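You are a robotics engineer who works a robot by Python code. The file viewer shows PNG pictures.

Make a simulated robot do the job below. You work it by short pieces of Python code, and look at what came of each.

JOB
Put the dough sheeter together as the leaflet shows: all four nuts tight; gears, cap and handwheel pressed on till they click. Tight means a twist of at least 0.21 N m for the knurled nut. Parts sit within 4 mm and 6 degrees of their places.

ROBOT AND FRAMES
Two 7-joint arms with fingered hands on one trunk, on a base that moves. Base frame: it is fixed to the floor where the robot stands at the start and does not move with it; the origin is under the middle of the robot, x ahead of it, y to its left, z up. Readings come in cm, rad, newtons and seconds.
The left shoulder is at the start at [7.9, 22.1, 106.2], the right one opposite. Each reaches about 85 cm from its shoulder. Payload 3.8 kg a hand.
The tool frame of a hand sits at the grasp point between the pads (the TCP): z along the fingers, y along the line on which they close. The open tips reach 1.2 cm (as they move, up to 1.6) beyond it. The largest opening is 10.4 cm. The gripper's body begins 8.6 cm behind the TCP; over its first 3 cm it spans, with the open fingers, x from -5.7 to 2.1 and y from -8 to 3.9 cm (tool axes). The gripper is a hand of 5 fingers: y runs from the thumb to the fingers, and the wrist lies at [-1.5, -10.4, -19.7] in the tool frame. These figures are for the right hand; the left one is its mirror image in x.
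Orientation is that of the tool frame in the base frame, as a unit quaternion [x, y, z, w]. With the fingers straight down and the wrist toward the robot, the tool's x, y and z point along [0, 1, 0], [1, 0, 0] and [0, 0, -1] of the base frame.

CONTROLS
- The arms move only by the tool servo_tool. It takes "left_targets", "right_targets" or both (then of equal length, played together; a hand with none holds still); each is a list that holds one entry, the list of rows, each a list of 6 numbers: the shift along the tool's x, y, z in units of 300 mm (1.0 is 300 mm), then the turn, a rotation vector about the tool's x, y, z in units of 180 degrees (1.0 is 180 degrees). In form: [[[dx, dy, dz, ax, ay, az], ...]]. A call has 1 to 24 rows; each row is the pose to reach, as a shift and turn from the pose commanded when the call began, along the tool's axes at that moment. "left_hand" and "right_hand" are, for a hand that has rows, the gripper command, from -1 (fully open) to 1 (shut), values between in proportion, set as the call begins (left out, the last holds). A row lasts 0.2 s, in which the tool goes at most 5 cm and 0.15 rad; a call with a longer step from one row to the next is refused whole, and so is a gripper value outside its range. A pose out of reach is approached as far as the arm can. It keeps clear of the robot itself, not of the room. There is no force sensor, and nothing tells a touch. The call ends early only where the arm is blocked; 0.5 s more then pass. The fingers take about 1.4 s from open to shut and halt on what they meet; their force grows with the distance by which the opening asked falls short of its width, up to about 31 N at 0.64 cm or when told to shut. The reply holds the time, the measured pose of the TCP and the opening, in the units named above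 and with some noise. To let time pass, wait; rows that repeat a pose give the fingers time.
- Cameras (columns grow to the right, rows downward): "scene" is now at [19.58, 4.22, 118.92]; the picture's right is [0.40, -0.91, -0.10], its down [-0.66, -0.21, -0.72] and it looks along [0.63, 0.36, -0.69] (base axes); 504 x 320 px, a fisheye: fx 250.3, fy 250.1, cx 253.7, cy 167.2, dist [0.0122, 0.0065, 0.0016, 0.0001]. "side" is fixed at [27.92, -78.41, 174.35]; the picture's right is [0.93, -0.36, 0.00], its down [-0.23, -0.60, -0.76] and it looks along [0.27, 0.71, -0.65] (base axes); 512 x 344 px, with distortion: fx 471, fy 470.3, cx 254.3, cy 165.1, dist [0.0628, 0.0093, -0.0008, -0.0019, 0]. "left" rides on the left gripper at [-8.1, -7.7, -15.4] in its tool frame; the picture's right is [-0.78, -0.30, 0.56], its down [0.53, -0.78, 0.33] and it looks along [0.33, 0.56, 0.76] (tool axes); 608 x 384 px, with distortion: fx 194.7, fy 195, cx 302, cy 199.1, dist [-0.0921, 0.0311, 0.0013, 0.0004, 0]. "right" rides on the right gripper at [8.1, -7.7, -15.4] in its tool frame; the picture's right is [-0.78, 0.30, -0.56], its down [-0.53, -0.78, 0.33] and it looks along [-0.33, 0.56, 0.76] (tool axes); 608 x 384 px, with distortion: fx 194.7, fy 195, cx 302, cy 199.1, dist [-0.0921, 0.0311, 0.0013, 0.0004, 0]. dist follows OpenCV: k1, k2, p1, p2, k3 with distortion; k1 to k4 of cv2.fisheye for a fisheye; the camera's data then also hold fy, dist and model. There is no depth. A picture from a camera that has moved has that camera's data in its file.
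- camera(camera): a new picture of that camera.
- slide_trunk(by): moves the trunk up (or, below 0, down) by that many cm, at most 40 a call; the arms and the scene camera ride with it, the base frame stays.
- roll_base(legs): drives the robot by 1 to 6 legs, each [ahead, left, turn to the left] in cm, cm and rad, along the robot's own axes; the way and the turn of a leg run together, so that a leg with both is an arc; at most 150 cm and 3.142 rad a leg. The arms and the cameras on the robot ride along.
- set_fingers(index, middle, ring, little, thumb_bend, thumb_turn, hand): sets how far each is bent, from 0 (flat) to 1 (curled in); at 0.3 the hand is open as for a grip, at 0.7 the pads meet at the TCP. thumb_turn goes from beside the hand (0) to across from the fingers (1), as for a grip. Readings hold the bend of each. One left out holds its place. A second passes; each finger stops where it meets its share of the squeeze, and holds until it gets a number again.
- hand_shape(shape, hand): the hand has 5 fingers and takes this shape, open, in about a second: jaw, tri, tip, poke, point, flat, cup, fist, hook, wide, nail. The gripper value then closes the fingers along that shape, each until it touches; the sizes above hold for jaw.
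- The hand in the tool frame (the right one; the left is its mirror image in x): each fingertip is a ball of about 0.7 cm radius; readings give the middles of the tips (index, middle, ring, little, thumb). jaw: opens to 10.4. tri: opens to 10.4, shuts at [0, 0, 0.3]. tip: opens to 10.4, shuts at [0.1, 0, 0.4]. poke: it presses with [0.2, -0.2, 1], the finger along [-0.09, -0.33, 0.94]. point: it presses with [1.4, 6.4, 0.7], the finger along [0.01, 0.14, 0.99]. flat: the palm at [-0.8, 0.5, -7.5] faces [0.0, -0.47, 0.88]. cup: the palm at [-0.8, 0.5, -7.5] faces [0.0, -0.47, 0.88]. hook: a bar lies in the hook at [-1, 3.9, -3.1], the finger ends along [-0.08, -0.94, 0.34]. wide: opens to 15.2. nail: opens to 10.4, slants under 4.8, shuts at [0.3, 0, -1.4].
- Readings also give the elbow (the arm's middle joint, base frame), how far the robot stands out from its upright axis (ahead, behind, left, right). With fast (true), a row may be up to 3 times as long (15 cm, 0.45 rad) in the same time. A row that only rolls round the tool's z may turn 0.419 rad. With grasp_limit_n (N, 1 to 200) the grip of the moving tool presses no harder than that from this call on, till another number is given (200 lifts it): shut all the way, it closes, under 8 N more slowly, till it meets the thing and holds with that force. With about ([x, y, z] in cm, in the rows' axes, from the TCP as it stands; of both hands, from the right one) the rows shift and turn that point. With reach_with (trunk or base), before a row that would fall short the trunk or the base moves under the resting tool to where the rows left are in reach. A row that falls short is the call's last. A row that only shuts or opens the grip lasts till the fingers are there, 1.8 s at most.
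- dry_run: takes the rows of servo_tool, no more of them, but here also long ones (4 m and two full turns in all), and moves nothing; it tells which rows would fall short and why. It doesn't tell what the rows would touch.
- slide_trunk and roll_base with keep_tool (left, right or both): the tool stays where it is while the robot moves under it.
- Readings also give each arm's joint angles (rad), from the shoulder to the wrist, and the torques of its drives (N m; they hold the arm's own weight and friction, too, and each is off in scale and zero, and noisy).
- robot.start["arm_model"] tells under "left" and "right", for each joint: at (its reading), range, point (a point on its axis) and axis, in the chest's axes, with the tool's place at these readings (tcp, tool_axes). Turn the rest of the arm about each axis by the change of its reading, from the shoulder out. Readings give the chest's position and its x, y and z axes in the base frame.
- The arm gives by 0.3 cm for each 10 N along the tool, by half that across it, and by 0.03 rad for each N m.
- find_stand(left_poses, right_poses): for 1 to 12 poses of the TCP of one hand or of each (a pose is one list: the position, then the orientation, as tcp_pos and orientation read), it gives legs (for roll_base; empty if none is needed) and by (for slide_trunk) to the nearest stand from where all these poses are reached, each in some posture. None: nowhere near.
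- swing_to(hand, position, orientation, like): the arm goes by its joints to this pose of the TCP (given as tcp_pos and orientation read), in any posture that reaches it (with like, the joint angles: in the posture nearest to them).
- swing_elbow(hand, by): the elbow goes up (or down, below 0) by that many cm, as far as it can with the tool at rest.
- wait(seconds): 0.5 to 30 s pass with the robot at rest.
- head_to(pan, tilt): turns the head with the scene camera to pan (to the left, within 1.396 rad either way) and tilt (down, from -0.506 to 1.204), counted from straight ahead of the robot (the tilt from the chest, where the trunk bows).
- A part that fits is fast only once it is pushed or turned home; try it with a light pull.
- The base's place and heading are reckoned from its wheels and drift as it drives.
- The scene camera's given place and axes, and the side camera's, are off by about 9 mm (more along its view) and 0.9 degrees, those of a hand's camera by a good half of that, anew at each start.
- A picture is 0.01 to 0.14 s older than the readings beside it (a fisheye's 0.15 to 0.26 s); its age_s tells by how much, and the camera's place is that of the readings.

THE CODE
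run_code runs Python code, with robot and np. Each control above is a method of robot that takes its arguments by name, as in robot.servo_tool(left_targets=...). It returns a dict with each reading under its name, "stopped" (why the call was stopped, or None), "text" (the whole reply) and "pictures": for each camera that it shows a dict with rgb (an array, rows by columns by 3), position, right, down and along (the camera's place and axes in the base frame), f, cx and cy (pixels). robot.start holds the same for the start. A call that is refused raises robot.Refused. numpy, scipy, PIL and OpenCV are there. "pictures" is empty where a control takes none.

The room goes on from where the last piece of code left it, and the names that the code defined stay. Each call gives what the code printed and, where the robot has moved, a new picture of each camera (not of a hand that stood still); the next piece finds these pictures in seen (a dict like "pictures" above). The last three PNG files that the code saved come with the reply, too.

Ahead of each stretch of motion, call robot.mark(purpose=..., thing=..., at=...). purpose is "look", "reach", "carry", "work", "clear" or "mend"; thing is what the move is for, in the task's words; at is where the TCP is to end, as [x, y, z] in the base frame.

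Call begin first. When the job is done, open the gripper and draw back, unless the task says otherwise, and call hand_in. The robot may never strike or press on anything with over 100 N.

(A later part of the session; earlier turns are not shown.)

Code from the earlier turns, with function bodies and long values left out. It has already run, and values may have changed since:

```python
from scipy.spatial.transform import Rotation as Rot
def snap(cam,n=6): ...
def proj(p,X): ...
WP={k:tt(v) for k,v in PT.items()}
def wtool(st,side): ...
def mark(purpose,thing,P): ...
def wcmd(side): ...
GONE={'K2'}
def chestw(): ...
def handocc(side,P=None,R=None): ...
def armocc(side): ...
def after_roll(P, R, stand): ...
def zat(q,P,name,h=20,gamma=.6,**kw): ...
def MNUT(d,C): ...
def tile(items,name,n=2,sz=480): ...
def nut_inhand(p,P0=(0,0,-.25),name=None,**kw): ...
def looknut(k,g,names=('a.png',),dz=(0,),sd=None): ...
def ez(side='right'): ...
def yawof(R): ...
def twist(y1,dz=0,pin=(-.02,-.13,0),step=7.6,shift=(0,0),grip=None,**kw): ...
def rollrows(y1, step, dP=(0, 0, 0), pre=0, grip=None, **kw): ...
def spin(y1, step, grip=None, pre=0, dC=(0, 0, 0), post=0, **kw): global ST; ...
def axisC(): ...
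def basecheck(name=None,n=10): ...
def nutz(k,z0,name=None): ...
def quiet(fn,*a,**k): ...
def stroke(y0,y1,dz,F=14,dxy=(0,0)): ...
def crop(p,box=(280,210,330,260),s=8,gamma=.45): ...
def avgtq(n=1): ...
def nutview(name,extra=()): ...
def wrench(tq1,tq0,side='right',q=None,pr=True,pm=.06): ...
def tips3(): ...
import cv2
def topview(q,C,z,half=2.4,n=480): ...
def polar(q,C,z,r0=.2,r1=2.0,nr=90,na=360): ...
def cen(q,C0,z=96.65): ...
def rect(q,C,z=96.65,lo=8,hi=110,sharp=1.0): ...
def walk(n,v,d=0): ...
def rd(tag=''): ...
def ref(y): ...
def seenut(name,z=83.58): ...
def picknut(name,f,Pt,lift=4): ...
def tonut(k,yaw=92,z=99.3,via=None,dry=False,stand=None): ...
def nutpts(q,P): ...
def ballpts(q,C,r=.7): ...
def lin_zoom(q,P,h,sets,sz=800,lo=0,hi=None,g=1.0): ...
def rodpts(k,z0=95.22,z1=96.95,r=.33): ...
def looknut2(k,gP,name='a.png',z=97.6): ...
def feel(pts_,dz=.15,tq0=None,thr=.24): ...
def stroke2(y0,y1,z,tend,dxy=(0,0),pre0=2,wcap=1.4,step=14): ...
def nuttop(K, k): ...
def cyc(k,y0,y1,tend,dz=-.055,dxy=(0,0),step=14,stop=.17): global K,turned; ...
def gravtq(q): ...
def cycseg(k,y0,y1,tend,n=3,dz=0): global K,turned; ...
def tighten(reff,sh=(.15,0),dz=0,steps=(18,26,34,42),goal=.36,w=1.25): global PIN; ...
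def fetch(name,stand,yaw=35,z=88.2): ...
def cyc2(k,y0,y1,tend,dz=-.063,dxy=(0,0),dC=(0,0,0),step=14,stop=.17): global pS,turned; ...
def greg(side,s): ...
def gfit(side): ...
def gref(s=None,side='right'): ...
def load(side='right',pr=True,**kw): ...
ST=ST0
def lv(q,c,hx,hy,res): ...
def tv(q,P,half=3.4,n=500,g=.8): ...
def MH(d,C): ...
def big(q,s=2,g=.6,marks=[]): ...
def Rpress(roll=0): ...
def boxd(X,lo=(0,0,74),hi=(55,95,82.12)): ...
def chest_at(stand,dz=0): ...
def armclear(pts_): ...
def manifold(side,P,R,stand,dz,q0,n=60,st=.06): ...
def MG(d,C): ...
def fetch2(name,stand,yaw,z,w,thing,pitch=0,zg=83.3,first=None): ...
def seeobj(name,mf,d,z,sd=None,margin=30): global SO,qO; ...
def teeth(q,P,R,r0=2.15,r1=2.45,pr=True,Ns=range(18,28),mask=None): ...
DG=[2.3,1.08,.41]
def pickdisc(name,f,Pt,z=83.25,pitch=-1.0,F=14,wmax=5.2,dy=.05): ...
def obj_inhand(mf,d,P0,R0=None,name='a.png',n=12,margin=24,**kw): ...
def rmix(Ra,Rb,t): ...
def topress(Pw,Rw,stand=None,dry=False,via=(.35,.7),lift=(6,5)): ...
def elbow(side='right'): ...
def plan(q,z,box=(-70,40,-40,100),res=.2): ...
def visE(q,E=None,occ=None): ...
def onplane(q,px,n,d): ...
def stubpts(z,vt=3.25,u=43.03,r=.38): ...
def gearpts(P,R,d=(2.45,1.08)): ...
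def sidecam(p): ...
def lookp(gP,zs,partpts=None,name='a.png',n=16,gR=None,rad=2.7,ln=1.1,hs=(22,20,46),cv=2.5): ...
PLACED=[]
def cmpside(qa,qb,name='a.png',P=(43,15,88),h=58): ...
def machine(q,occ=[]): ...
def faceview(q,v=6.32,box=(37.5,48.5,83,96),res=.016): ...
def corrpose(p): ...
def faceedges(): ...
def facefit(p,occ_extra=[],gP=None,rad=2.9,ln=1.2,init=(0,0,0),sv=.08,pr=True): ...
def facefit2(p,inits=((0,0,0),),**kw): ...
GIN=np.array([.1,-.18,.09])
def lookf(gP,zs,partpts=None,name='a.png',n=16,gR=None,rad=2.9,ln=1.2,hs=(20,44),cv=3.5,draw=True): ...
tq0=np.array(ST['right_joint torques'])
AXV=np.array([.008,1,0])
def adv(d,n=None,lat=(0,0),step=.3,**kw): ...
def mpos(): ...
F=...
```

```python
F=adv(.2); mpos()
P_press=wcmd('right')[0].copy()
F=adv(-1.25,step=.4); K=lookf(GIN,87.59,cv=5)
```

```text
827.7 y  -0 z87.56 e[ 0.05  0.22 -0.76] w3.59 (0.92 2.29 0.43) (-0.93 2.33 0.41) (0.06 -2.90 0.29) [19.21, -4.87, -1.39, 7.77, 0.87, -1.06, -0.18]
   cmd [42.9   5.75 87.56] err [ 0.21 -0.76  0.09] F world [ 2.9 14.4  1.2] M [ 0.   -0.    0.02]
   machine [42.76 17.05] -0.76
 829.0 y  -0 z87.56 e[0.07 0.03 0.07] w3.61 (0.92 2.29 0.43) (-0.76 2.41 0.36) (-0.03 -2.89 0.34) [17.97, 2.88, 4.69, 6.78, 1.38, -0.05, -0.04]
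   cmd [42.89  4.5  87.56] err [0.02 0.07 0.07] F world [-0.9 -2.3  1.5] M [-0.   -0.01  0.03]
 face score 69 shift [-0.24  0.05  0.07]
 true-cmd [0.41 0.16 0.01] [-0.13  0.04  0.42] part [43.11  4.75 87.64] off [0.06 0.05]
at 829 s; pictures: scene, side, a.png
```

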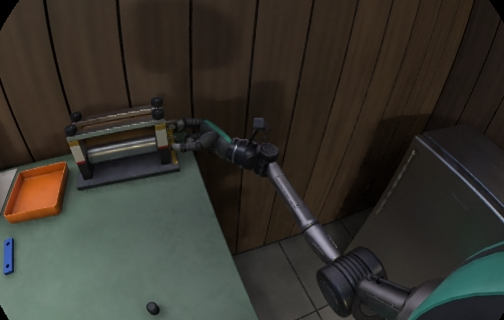

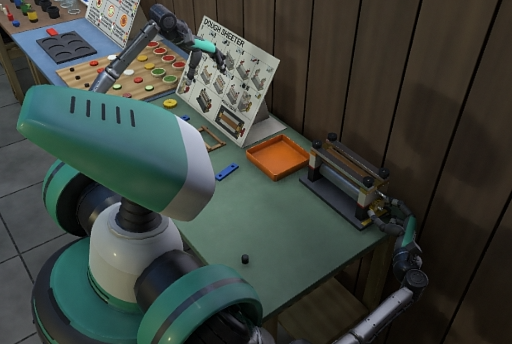

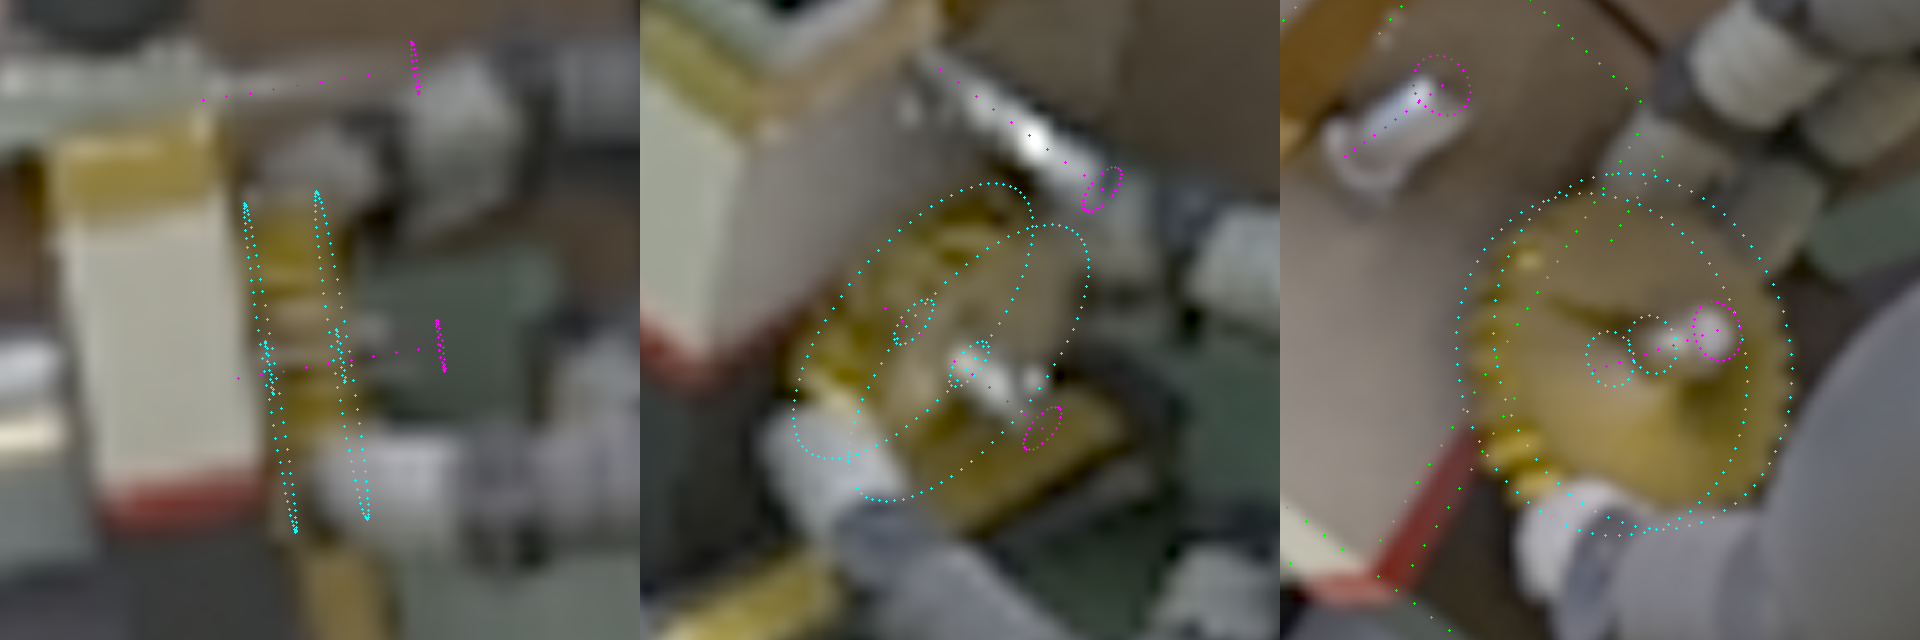

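```python
import inspect
import gc
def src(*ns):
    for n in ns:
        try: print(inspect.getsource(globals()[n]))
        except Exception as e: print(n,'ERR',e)
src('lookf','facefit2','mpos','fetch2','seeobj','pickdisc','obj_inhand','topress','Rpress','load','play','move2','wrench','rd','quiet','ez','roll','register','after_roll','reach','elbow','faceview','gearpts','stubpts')
```

```text
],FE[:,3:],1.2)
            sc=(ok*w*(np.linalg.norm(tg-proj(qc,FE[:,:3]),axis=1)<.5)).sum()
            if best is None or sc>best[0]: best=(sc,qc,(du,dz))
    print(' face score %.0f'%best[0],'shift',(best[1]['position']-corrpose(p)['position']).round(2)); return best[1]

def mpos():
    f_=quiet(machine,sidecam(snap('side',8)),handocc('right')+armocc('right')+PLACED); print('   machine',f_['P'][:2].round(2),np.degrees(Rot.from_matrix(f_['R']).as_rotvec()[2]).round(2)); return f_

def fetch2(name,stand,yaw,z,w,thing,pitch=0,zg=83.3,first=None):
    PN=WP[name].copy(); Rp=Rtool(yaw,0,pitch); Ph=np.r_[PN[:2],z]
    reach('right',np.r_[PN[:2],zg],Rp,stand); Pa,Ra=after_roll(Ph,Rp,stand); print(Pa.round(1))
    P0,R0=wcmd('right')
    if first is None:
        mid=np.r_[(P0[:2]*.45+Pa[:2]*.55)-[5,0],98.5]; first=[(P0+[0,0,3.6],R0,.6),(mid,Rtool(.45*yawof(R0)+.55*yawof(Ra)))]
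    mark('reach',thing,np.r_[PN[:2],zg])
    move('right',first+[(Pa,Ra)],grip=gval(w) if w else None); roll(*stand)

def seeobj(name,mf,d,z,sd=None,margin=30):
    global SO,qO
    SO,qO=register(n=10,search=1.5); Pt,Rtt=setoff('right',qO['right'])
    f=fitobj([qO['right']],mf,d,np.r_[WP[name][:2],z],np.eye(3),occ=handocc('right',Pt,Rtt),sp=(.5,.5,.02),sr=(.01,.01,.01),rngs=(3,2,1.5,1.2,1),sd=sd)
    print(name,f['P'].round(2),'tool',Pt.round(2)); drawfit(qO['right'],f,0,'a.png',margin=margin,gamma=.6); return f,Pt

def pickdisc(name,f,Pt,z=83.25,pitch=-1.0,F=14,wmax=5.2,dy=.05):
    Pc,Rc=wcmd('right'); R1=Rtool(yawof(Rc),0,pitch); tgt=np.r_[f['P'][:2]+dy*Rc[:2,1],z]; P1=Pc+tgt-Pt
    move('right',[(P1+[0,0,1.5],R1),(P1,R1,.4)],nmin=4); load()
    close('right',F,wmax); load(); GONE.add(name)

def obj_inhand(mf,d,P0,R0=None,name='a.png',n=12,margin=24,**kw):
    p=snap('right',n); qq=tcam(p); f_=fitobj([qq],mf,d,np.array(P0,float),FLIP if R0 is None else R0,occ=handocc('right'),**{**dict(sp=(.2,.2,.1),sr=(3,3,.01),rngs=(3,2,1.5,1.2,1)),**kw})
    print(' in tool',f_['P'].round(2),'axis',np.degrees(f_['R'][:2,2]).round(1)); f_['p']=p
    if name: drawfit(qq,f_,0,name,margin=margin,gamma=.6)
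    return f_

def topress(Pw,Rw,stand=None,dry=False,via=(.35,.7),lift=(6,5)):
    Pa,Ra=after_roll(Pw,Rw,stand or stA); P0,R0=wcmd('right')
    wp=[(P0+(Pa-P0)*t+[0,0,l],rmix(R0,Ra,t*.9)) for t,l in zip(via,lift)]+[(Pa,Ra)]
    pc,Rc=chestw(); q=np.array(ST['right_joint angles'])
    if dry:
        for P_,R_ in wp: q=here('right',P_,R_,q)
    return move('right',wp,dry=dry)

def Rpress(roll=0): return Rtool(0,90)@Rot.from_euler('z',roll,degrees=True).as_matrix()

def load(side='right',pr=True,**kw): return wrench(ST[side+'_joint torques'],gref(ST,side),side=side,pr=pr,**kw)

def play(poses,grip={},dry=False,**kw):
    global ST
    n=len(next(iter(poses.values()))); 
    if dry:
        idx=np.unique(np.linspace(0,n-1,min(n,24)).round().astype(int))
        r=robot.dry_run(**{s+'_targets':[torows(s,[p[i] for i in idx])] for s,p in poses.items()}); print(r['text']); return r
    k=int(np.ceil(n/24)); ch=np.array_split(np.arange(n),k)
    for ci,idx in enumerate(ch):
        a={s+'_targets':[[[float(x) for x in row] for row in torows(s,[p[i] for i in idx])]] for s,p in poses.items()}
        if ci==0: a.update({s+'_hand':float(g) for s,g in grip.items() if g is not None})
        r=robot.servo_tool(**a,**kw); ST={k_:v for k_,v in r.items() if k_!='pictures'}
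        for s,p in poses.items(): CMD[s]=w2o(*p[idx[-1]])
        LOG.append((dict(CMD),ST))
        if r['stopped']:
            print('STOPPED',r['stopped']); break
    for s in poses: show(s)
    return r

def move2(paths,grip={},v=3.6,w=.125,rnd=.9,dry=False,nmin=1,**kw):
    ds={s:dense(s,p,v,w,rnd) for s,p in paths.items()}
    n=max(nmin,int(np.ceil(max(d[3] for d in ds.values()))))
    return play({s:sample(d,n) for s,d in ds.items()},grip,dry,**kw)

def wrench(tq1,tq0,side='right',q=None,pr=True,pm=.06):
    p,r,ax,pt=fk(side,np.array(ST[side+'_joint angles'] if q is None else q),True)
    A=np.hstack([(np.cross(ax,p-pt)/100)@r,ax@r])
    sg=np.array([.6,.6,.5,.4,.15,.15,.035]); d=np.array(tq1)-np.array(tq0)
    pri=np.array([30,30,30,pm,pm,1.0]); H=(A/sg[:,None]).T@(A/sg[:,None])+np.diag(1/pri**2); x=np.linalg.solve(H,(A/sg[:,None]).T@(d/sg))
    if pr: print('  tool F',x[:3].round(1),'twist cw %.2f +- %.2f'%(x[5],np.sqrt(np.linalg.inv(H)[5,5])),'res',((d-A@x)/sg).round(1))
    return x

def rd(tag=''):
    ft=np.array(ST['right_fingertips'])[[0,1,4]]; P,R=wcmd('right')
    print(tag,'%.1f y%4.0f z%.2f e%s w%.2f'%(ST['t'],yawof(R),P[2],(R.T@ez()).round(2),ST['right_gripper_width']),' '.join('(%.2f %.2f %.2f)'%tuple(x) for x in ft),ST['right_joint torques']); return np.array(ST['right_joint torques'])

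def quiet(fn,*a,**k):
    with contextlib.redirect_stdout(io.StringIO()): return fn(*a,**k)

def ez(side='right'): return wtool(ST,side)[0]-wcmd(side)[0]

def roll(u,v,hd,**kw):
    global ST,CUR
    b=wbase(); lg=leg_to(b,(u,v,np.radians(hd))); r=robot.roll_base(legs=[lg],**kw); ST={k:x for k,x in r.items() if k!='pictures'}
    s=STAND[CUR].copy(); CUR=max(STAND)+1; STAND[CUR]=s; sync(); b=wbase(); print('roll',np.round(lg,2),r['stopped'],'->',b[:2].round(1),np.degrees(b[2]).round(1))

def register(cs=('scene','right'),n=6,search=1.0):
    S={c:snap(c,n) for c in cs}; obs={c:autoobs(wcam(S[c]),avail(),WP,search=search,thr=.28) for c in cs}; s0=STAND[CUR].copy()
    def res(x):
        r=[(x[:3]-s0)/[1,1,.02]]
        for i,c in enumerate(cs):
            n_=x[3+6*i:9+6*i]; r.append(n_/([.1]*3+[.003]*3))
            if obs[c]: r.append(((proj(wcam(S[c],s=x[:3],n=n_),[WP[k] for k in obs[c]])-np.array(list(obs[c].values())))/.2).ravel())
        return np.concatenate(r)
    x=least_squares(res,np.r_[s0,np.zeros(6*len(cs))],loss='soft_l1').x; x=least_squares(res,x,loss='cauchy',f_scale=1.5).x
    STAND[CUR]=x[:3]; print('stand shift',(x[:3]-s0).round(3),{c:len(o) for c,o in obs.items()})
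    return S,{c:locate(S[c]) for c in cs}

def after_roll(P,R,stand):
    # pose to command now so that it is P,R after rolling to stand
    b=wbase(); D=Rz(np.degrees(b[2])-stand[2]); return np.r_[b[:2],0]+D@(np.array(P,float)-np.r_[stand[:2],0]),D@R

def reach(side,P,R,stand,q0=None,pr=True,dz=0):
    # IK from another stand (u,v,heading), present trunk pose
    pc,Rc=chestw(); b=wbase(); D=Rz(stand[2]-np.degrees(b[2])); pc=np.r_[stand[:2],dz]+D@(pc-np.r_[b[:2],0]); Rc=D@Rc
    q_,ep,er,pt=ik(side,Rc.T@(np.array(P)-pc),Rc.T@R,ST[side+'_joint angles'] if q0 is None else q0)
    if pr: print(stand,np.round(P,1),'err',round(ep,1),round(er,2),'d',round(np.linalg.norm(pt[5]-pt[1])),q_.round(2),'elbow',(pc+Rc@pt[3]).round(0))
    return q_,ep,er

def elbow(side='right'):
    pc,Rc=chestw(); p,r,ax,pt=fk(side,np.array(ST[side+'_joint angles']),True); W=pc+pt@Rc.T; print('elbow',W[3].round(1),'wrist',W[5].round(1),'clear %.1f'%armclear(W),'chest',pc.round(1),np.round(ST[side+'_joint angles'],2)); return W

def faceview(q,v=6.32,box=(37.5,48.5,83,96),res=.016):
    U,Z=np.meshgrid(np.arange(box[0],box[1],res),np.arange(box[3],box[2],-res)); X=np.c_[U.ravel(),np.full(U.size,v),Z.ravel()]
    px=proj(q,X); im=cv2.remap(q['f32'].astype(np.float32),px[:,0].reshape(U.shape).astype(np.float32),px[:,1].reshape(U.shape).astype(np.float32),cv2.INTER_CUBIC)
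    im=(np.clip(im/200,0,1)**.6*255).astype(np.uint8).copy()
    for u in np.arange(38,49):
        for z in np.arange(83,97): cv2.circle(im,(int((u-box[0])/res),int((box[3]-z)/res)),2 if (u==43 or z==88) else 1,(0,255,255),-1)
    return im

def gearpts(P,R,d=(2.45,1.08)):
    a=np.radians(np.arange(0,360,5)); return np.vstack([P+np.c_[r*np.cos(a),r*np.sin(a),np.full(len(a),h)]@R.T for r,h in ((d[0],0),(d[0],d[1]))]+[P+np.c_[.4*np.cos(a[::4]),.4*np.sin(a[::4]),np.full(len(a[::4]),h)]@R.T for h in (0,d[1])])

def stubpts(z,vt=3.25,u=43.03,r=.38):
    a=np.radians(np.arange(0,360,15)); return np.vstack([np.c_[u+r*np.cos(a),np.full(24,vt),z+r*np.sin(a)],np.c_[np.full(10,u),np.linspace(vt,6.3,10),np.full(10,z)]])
at 829 s; pictures: none, as the robot has not moved
```

```python
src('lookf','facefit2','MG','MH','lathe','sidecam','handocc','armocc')
print(DG, AXV, tq0, GIN)
print(ST['right_joint torques'], wcmd('right'))
S={c:snap(c,4) for c in ('scene','side','right')}
from PIL import Image
for c in S: Image.fromarray(S[c]['rgb']).resize((S[c]['rgb'].shape[1]*2,S[c]['rgb'].shape[0]*2),Image.LANCZOS).save(c+'.png')
```

```text
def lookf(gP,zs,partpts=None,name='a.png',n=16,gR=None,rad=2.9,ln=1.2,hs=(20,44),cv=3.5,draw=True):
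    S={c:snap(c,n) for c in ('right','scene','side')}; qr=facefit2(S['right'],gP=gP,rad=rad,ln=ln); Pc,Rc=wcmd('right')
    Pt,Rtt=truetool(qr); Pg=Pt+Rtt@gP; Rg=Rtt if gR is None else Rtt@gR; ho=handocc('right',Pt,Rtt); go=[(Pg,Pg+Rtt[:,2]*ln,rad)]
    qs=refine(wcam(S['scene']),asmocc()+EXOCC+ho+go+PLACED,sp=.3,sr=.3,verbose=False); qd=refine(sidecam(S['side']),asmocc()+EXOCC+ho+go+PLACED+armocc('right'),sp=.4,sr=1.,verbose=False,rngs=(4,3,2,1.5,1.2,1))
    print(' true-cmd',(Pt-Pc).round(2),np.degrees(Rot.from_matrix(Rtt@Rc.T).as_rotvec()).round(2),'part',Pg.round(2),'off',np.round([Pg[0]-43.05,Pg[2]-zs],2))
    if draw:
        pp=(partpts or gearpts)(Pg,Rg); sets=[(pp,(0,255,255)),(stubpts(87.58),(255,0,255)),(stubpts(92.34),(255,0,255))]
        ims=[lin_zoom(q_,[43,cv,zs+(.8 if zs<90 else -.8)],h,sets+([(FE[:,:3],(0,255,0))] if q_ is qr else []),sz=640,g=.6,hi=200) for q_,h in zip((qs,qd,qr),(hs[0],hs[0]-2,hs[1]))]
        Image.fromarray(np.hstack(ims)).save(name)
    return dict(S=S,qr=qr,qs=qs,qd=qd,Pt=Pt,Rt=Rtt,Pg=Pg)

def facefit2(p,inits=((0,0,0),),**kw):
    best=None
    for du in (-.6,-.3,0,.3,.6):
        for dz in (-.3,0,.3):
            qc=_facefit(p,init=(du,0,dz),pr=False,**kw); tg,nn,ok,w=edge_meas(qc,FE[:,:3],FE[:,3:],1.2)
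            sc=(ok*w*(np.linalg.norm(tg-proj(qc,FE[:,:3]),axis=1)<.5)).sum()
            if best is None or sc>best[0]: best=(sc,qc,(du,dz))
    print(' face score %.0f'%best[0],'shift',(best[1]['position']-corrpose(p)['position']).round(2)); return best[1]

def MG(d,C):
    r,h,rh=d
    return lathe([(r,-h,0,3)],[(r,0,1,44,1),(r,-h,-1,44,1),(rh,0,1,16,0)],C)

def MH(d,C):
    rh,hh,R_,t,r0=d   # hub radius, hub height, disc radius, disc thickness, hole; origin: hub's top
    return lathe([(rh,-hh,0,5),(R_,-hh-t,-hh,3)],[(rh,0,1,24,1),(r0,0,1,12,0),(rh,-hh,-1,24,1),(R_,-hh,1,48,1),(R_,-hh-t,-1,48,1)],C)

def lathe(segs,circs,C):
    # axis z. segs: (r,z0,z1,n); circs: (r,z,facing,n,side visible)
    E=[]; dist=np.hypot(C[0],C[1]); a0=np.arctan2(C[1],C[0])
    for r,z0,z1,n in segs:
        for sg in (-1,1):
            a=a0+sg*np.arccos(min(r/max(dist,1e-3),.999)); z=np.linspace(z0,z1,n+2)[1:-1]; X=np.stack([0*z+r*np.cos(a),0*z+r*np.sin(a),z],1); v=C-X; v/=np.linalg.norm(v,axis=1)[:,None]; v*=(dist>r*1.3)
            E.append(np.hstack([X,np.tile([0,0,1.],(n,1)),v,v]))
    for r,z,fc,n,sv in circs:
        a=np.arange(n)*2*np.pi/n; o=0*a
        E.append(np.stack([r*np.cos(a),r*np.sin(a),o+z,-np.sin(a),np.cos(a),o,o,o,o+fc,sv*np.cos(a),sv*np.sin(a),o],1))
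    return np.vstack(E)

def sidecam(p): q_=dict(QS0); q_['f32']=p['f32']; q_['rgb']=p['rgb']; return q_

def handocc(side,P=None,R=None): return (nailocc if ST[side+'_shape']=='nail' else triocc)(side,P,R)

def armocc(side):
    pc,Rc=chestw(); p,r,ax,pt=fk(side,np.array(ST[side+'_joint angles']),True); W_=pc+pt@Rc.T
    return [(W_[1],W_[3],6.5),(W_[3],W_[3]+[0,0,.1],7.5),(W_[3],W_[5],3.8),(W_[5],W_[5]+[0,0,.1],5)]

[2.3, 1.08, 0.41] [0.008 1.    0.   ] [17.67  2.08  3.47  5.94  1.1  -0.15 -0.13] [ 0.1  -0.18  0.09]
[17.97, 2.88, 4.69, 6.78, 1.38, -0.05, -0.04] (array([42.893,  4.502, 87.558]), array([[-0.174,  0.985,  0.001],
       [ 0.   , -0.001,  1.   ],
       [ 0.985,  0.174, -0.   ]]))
at 829 s; pictures: scene.png, side.png, right.png
```

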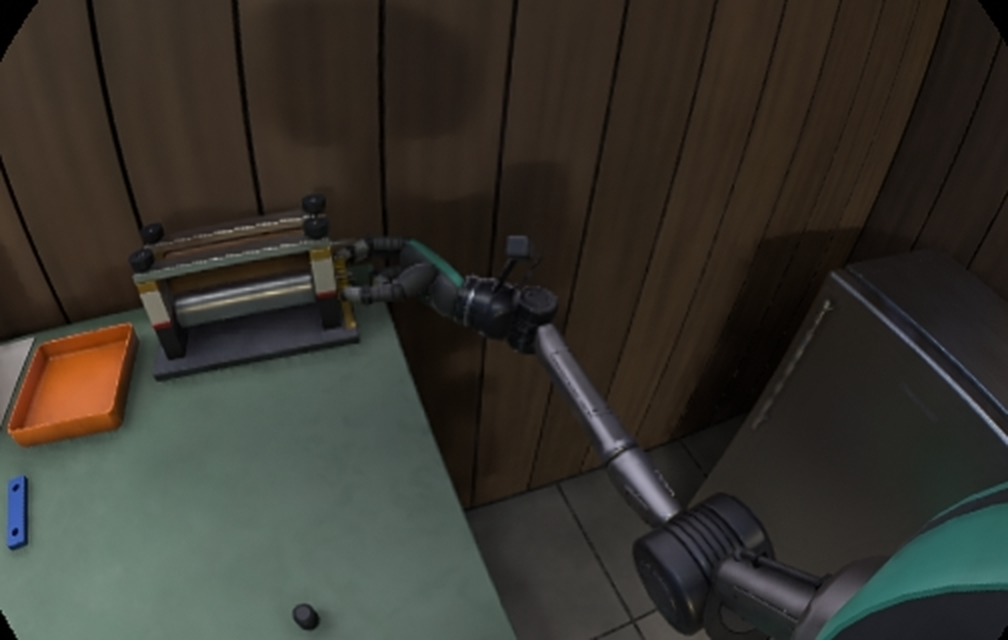

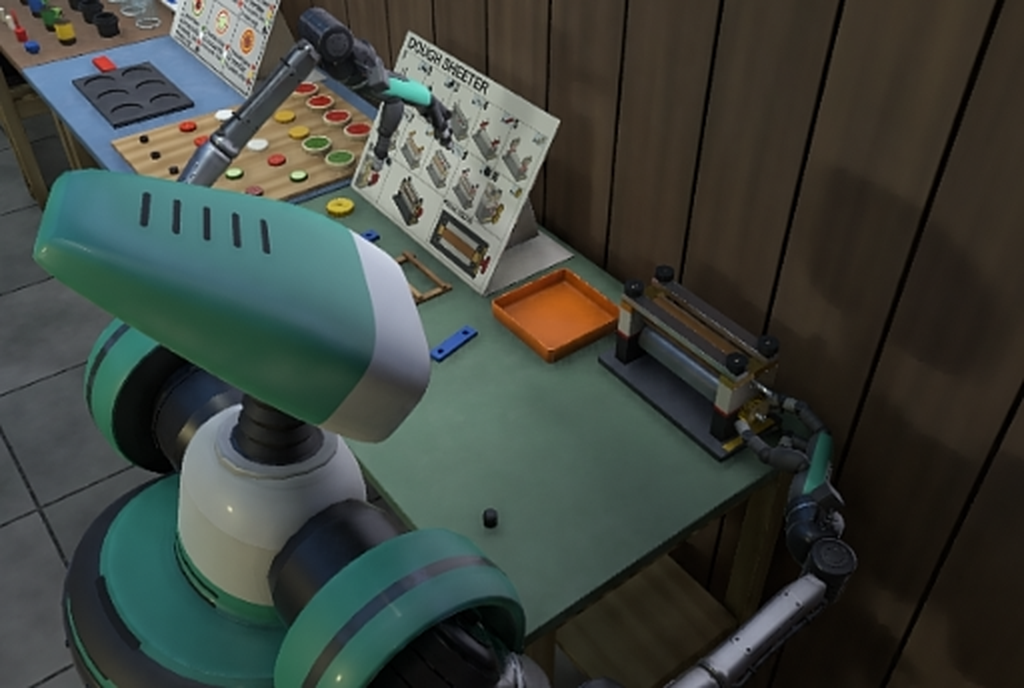

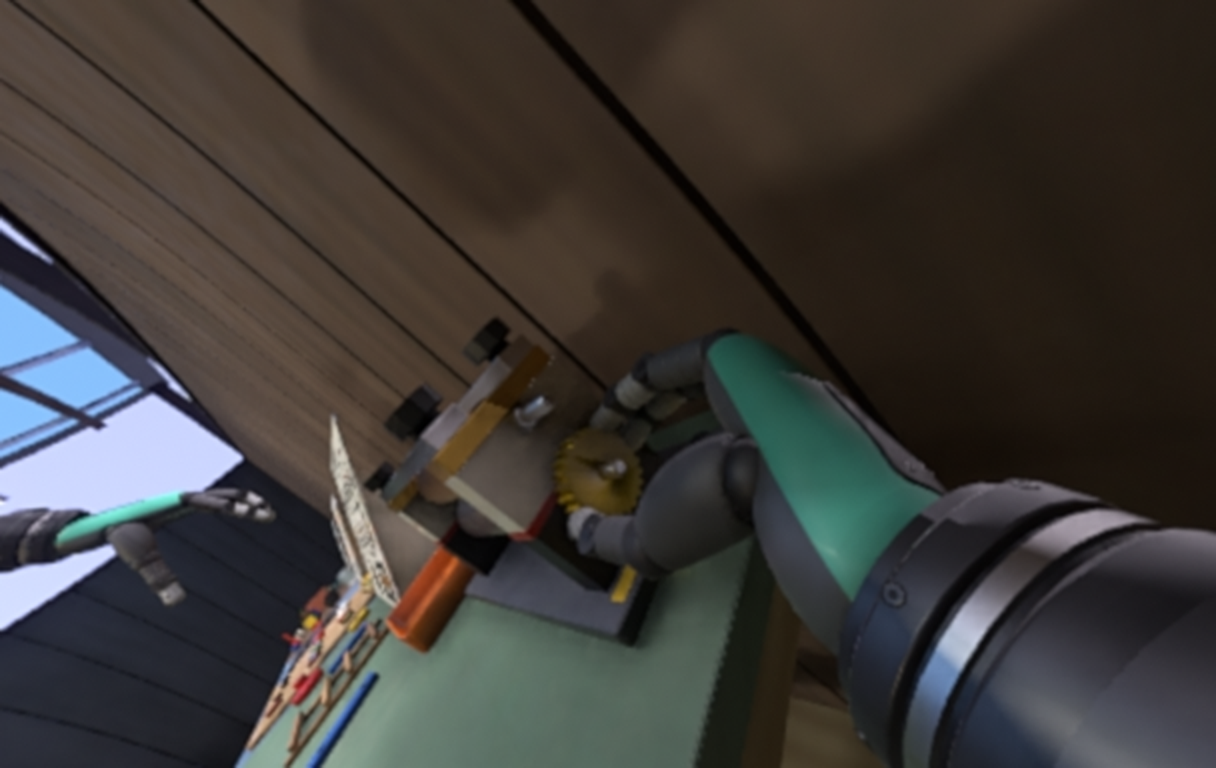

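```python
mark('work','gear (light pull)',wcmd('right')[0]+[0,-.4,0])
adv(-.4)
L=lookf(GIN,87.59)
```

```text
829.7 y  -0 z87.56 e[0.1  0.09 0.25] w3.59 (0.93 2.45 0.39) (-0.76 2.41 0.36) (-0.03 -2.89 0.34) [18.42, 4.38, 5.94, 6.05, 1.43, 0.24, -0.04]
   cmd [42.89  4.1  87.56] err [0.07 0.25 0.11] F world [-0.7 -5.3  1.3] M [ 0.   -0.01 -0.  ]
 face score 75 shift [-0.15  0.06  0.19]
 true-cmd [0.43 0.19 0.01] [-0.17  0.14  0.56] part [43.13  4.38 87.63] off [0.08 0.04]
at 830 s; pictures: scene, side, a.png
```

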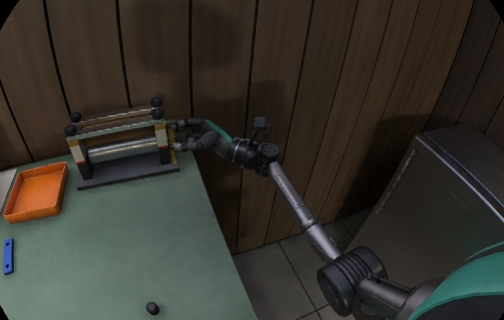

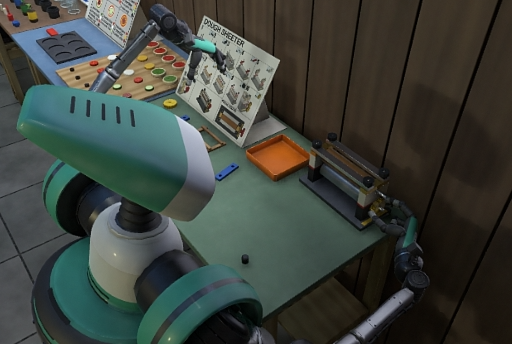

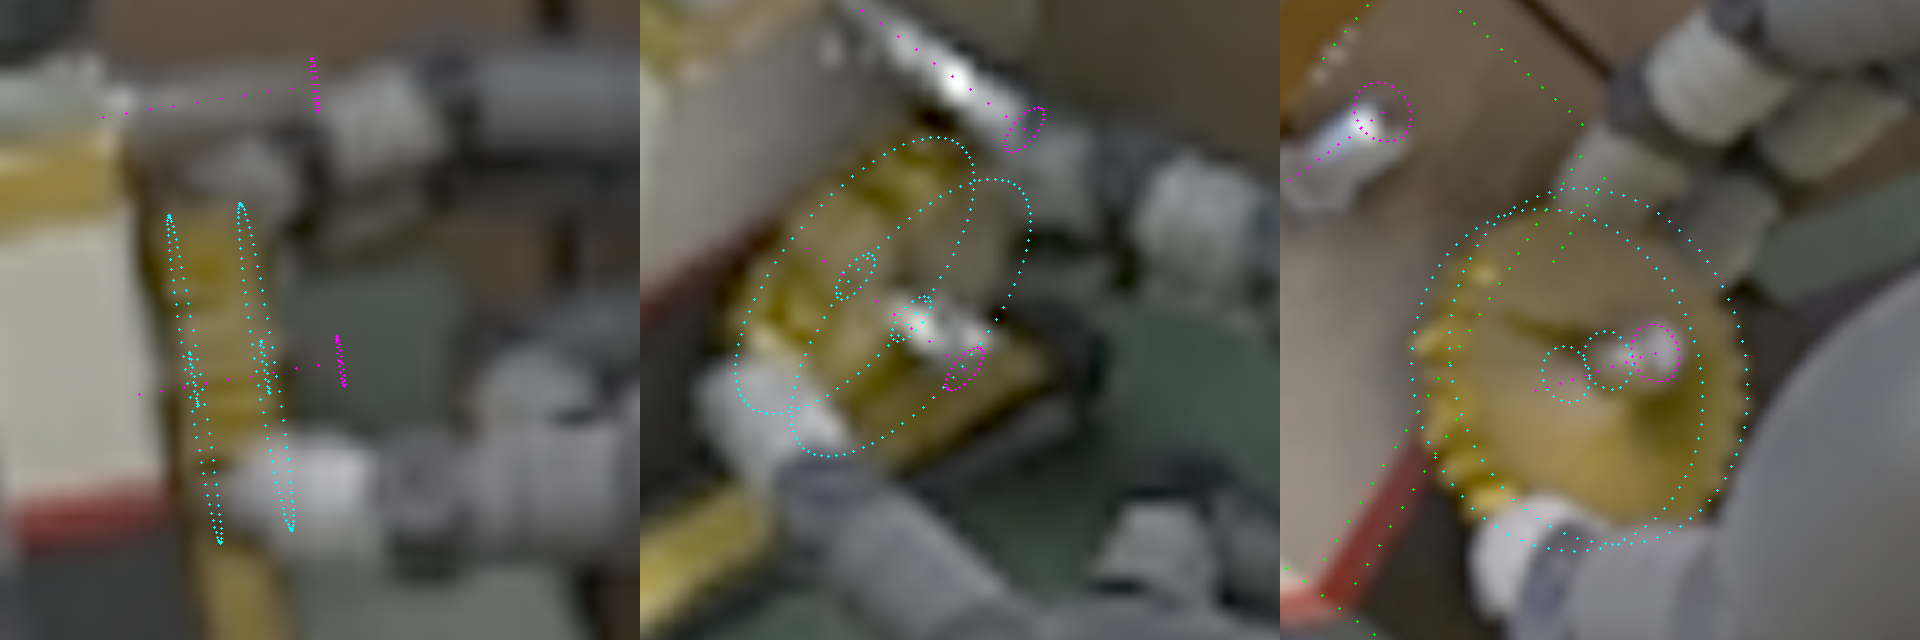

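```python
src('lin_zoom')
def cmp2(A,B,cam,px,h,sz=600,hi=200,g=.6):
    out=[]
    for X in (A,B):
        f=X['S'][cam]['f32']; x,y=px
        M=np.array([[2*h/sz,0,x-h],[0,2*h/sz,y-h]],np.float32)
        im=cv2.warpAffine(f.astype(np.float32),M,(sz,sz),flags=cv2.INTER_CUBIC|cv2.WARP_INVERSE_MAP)
        out.append(im)
    d=np.clip(128+(out[1]-out[0])*3,0,255).astype(np.uint8)
    return np.hstack([(np.clip(o/hi,0,1)**g*255).astype(np.uint8) for o in out]+[d])
pr_=proj(L['qr'],[[43.1,4.3,87.6]])[0]; ps_=proj(L['qs'],[[43.1,8,88.6]])[0]; pd_=proj(L['qd'],[[43.1,5,88.6]])[0]
Image.fromarray(np.vstack([cmp2(K,L,'right',pr_,32),cmp2(K,L,'scene',ps_,30),cmp2(K,L,'side',pd_,22)])).save('a.png')
```

```text
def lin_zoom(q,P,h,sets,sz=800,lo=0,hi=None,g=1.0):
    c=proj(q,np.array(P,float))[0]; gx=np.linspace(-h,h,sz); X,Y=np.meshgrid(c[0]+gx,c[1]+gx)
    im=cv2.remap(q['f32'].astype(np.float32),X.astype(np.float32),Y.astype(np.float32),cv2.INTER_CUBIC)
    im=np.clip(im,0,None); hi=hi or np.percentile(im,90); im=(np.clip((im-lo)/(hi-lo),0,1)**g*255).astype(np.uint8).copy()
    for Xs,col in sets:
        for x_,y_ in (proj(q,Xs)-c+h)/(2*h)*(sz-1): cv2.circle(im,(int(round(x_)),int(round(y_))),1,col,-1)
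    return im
at 830 s; pictures: a.png
```

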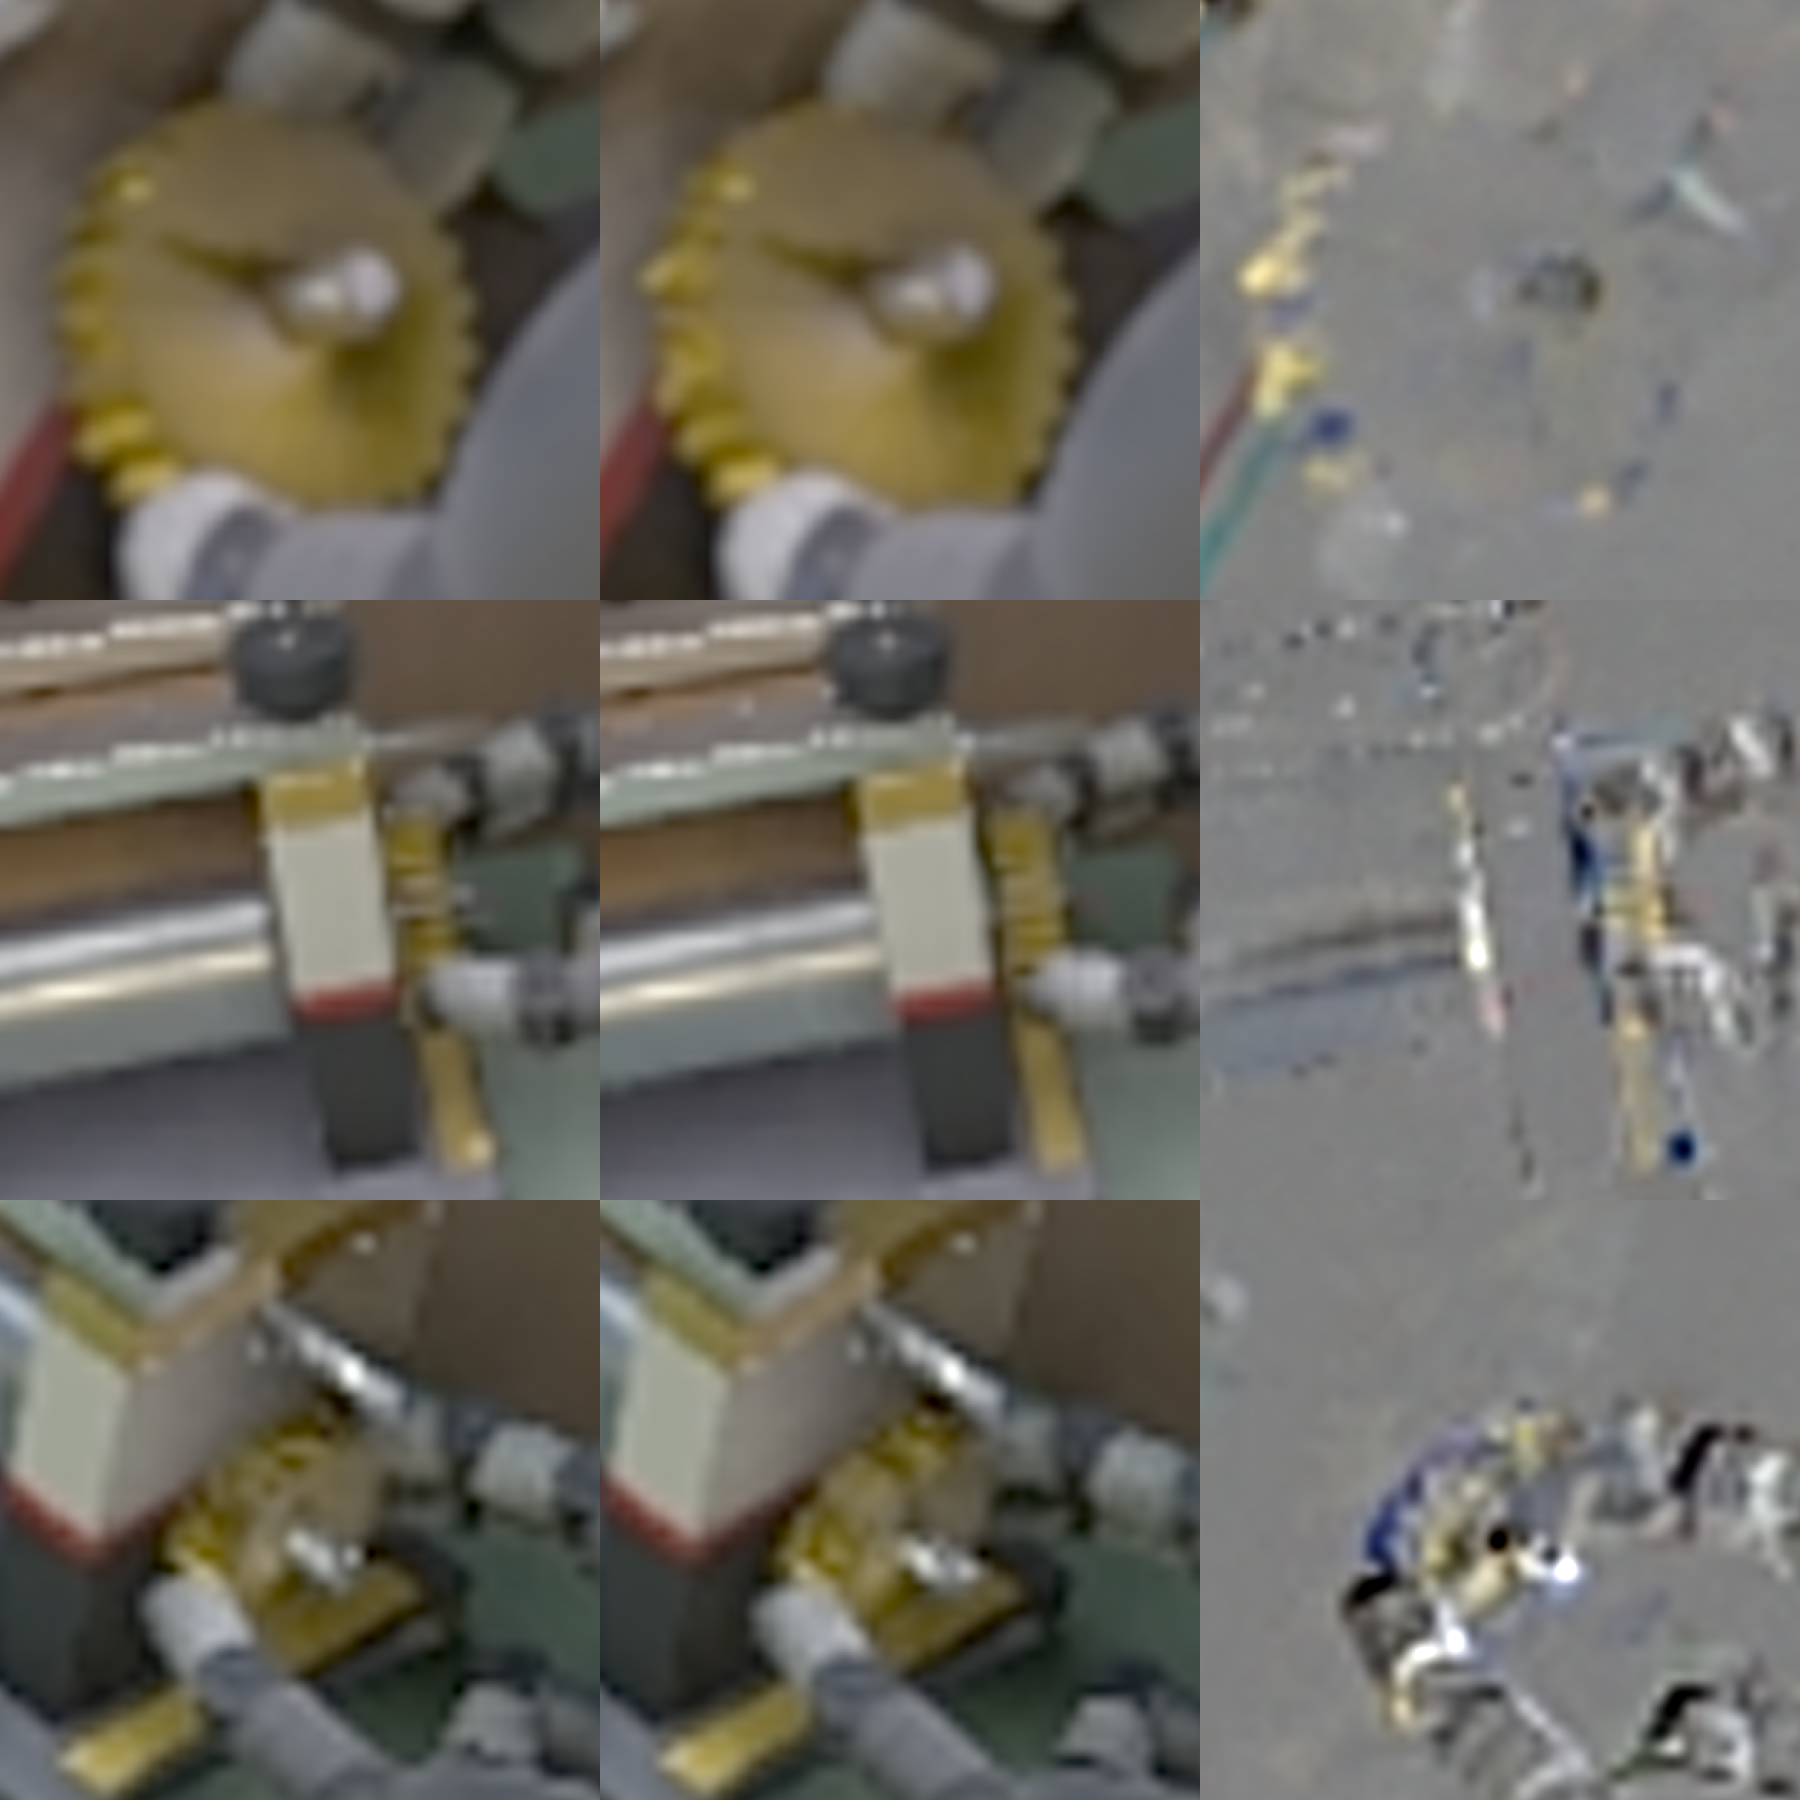

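```python
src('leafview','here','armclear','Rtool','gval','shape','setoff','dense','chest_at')
print({k:np.round(v,1).tolist() for k,v in WP.items()})
print(GONE)
print(ST['left_joint angles'],wcmd('left'),ST['left_shape'] if 'left_shape' in ST else None)
print([k for k in ST])
```

```text
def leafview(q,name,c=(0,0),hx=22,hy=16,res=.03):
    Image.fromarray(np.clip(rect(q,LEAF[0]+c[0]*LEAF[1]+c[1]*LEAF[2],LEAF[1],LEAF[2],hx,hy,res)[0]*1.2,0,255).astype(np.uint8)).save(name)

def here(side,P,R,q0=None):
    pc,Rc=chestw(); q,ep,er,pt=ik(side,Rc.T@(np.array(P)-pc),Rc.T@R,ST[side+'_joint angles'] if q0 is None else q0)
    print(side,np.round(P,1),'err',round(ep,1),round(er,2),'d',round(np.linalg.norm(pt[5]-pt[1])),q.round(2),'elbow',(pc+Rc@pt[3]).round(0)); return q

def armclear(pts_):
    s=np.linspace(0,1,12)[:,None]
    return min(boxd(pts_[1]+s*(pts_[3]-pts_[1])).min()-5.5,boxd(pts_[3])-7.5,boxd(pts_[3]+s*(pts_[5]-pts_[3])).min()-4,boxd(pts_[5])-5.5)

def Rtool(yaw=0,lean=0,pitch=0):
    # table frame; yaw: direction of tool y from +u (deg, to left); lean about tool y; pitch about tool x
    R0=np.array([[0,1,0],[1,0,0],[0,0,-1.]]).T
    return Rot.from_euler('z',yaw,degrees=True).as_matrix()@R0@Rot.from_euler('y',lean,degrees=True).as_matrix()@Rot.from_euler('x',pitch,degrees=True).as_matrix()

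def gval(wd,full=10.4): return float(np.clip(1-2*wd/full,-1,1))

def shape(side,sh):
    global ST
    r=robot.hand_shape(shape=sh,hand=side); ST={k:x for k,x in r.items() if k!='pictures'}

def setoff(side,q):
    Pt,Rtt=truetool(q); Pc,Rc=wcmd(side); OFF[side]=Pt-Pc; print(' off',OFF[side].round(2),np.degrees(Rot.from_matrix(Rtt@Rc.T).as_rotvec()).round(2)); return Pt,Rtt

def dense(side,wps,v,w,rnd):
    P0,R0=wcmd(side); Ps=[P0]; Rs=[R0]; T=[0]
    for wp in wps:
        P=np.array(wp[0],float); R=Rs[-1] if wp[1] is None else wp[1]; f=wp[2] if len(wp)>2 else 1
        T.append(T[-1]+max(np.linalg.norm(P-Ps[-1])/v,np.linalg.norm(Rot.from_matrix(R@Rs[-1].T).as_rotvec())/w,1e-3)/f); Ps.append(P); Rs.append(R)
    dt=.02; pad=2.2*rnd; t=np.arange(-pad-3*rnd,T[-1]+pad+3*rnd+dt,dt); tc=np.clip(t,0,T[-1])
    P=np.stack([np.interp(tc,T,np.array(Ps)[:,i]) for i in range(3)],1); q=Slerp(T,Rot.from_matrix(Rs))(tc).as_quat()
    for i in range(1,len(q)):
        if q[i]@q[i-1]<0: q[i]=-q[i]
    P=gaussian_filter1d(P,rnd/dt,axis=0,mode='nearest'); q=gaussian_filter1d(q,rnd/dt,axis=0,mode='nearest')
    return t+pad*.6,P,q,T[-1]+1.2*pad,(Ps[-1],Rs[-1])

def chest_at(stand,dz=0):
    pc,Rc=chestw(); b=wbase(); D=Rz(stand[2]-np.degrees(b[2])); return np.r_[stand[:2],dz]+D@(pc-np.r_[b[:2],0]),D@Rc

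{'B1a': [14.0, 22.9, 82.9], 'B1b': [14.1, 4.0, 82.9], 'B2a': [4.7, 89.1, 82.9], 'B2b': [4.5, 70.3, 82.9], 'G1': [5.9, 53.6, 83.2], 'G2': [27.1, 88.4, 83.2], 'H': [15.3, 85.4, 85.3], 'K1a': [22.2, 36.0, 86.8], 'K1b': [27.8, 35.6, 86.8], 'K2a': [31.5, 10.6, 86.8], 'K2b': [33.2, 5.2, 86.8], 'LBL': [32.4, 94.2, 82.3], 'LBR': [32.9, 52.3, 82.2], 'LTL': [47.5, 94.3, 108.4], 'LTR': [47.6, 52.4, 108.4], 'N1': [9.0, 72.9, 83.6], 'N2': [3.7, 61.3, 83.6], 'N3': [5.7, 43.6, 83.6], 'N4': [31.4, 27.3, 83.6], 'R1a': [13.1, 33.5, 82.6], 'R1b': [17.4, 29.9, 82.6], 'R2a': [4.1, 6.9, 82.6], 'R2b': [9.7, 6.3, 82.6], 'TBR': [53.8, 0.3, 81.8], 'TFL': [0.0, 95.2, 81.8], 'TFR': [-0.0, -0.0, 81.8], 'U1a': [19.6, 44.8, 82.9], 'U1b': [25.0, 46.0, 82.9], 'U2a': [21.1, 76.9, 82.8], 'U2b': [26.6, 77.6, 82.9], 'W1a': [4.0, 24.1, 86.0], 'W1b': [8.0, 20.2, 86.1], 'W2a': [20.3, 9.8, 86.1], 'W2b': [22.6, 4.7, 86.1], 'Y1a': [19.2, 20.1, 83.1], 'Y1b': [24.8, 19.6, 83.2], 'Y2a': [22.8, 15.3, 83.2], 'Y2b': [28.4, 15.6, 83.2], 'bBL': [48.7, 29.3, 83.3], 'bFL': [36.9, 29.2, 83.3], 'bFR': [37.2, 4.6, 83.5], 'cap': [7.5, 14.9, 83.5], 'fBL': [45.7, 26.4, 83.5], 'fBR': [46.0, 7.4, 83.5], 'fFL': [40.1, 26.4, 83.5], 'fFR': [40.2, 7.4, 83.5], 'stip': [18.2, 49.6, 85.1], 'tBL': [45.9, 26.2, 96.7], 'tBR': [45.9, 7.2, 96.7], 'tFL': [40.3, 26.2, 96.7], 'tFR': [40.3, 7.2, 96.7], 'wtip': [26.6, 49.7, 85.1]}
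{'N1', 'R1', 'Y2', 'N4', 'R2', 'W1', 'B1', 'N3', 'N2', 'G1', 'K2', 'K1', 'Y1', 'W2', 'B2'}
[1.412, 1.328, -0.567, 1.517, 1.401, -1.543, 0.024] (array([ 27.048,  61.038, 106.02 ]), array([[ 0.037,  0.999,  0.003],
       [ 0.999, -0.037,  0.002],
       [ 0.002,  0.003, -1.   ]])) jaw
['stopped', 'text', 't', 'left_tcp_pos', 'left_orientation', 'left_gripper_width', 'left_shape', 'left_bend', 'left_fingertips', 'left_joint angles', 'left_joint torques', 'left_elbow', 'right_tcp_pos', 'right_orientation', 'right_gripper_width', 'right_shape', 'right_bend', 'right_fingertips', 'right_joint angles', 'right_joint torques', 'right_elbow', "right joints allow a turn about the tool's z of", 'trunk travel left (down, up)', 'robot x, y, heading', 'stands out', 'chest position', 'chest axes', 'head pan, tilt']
at 830 s; pictures: none, as the robot has not moved
```

```python
print(wtool(ST,'left')[0].round(1), wtool(ST,'right')[0].round(1), chestw()[0].round(1), np.degrees(Rot.from_matrix(chestw()[1]).as_euler('ZYX')).round(1), ST['trunk travel left (down, up)'])
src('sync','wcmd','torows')
am=robot.start['arm_model']
for s in ('left','right'): print(s,[np.round(j['range'],2).tolist() for j in (am[s]['joints'] if 'joints' in am[s] else am[s]) ] if not isinstance(am[s],dict) or 'joints' in am[s] else am[s].keys())
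```

```text
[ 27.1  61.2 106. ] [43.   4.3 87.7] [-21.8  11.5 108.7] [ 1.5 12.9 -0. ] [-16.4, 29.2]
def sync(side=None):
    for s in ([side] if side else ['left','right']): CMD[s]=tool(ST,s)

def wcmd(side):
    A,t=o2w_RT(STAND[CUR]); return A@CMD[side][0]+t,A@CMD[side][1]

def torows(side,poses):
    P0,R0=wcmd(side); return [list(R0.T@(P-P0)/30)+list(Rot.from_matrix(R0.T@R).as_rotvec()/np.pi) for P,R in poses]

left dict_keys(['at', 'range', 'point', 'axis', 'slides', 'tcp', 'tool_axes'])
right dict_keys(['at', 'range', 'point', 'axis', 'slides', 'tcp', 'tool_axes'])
at 830 s; pictures: none, as the robot has not moved
```

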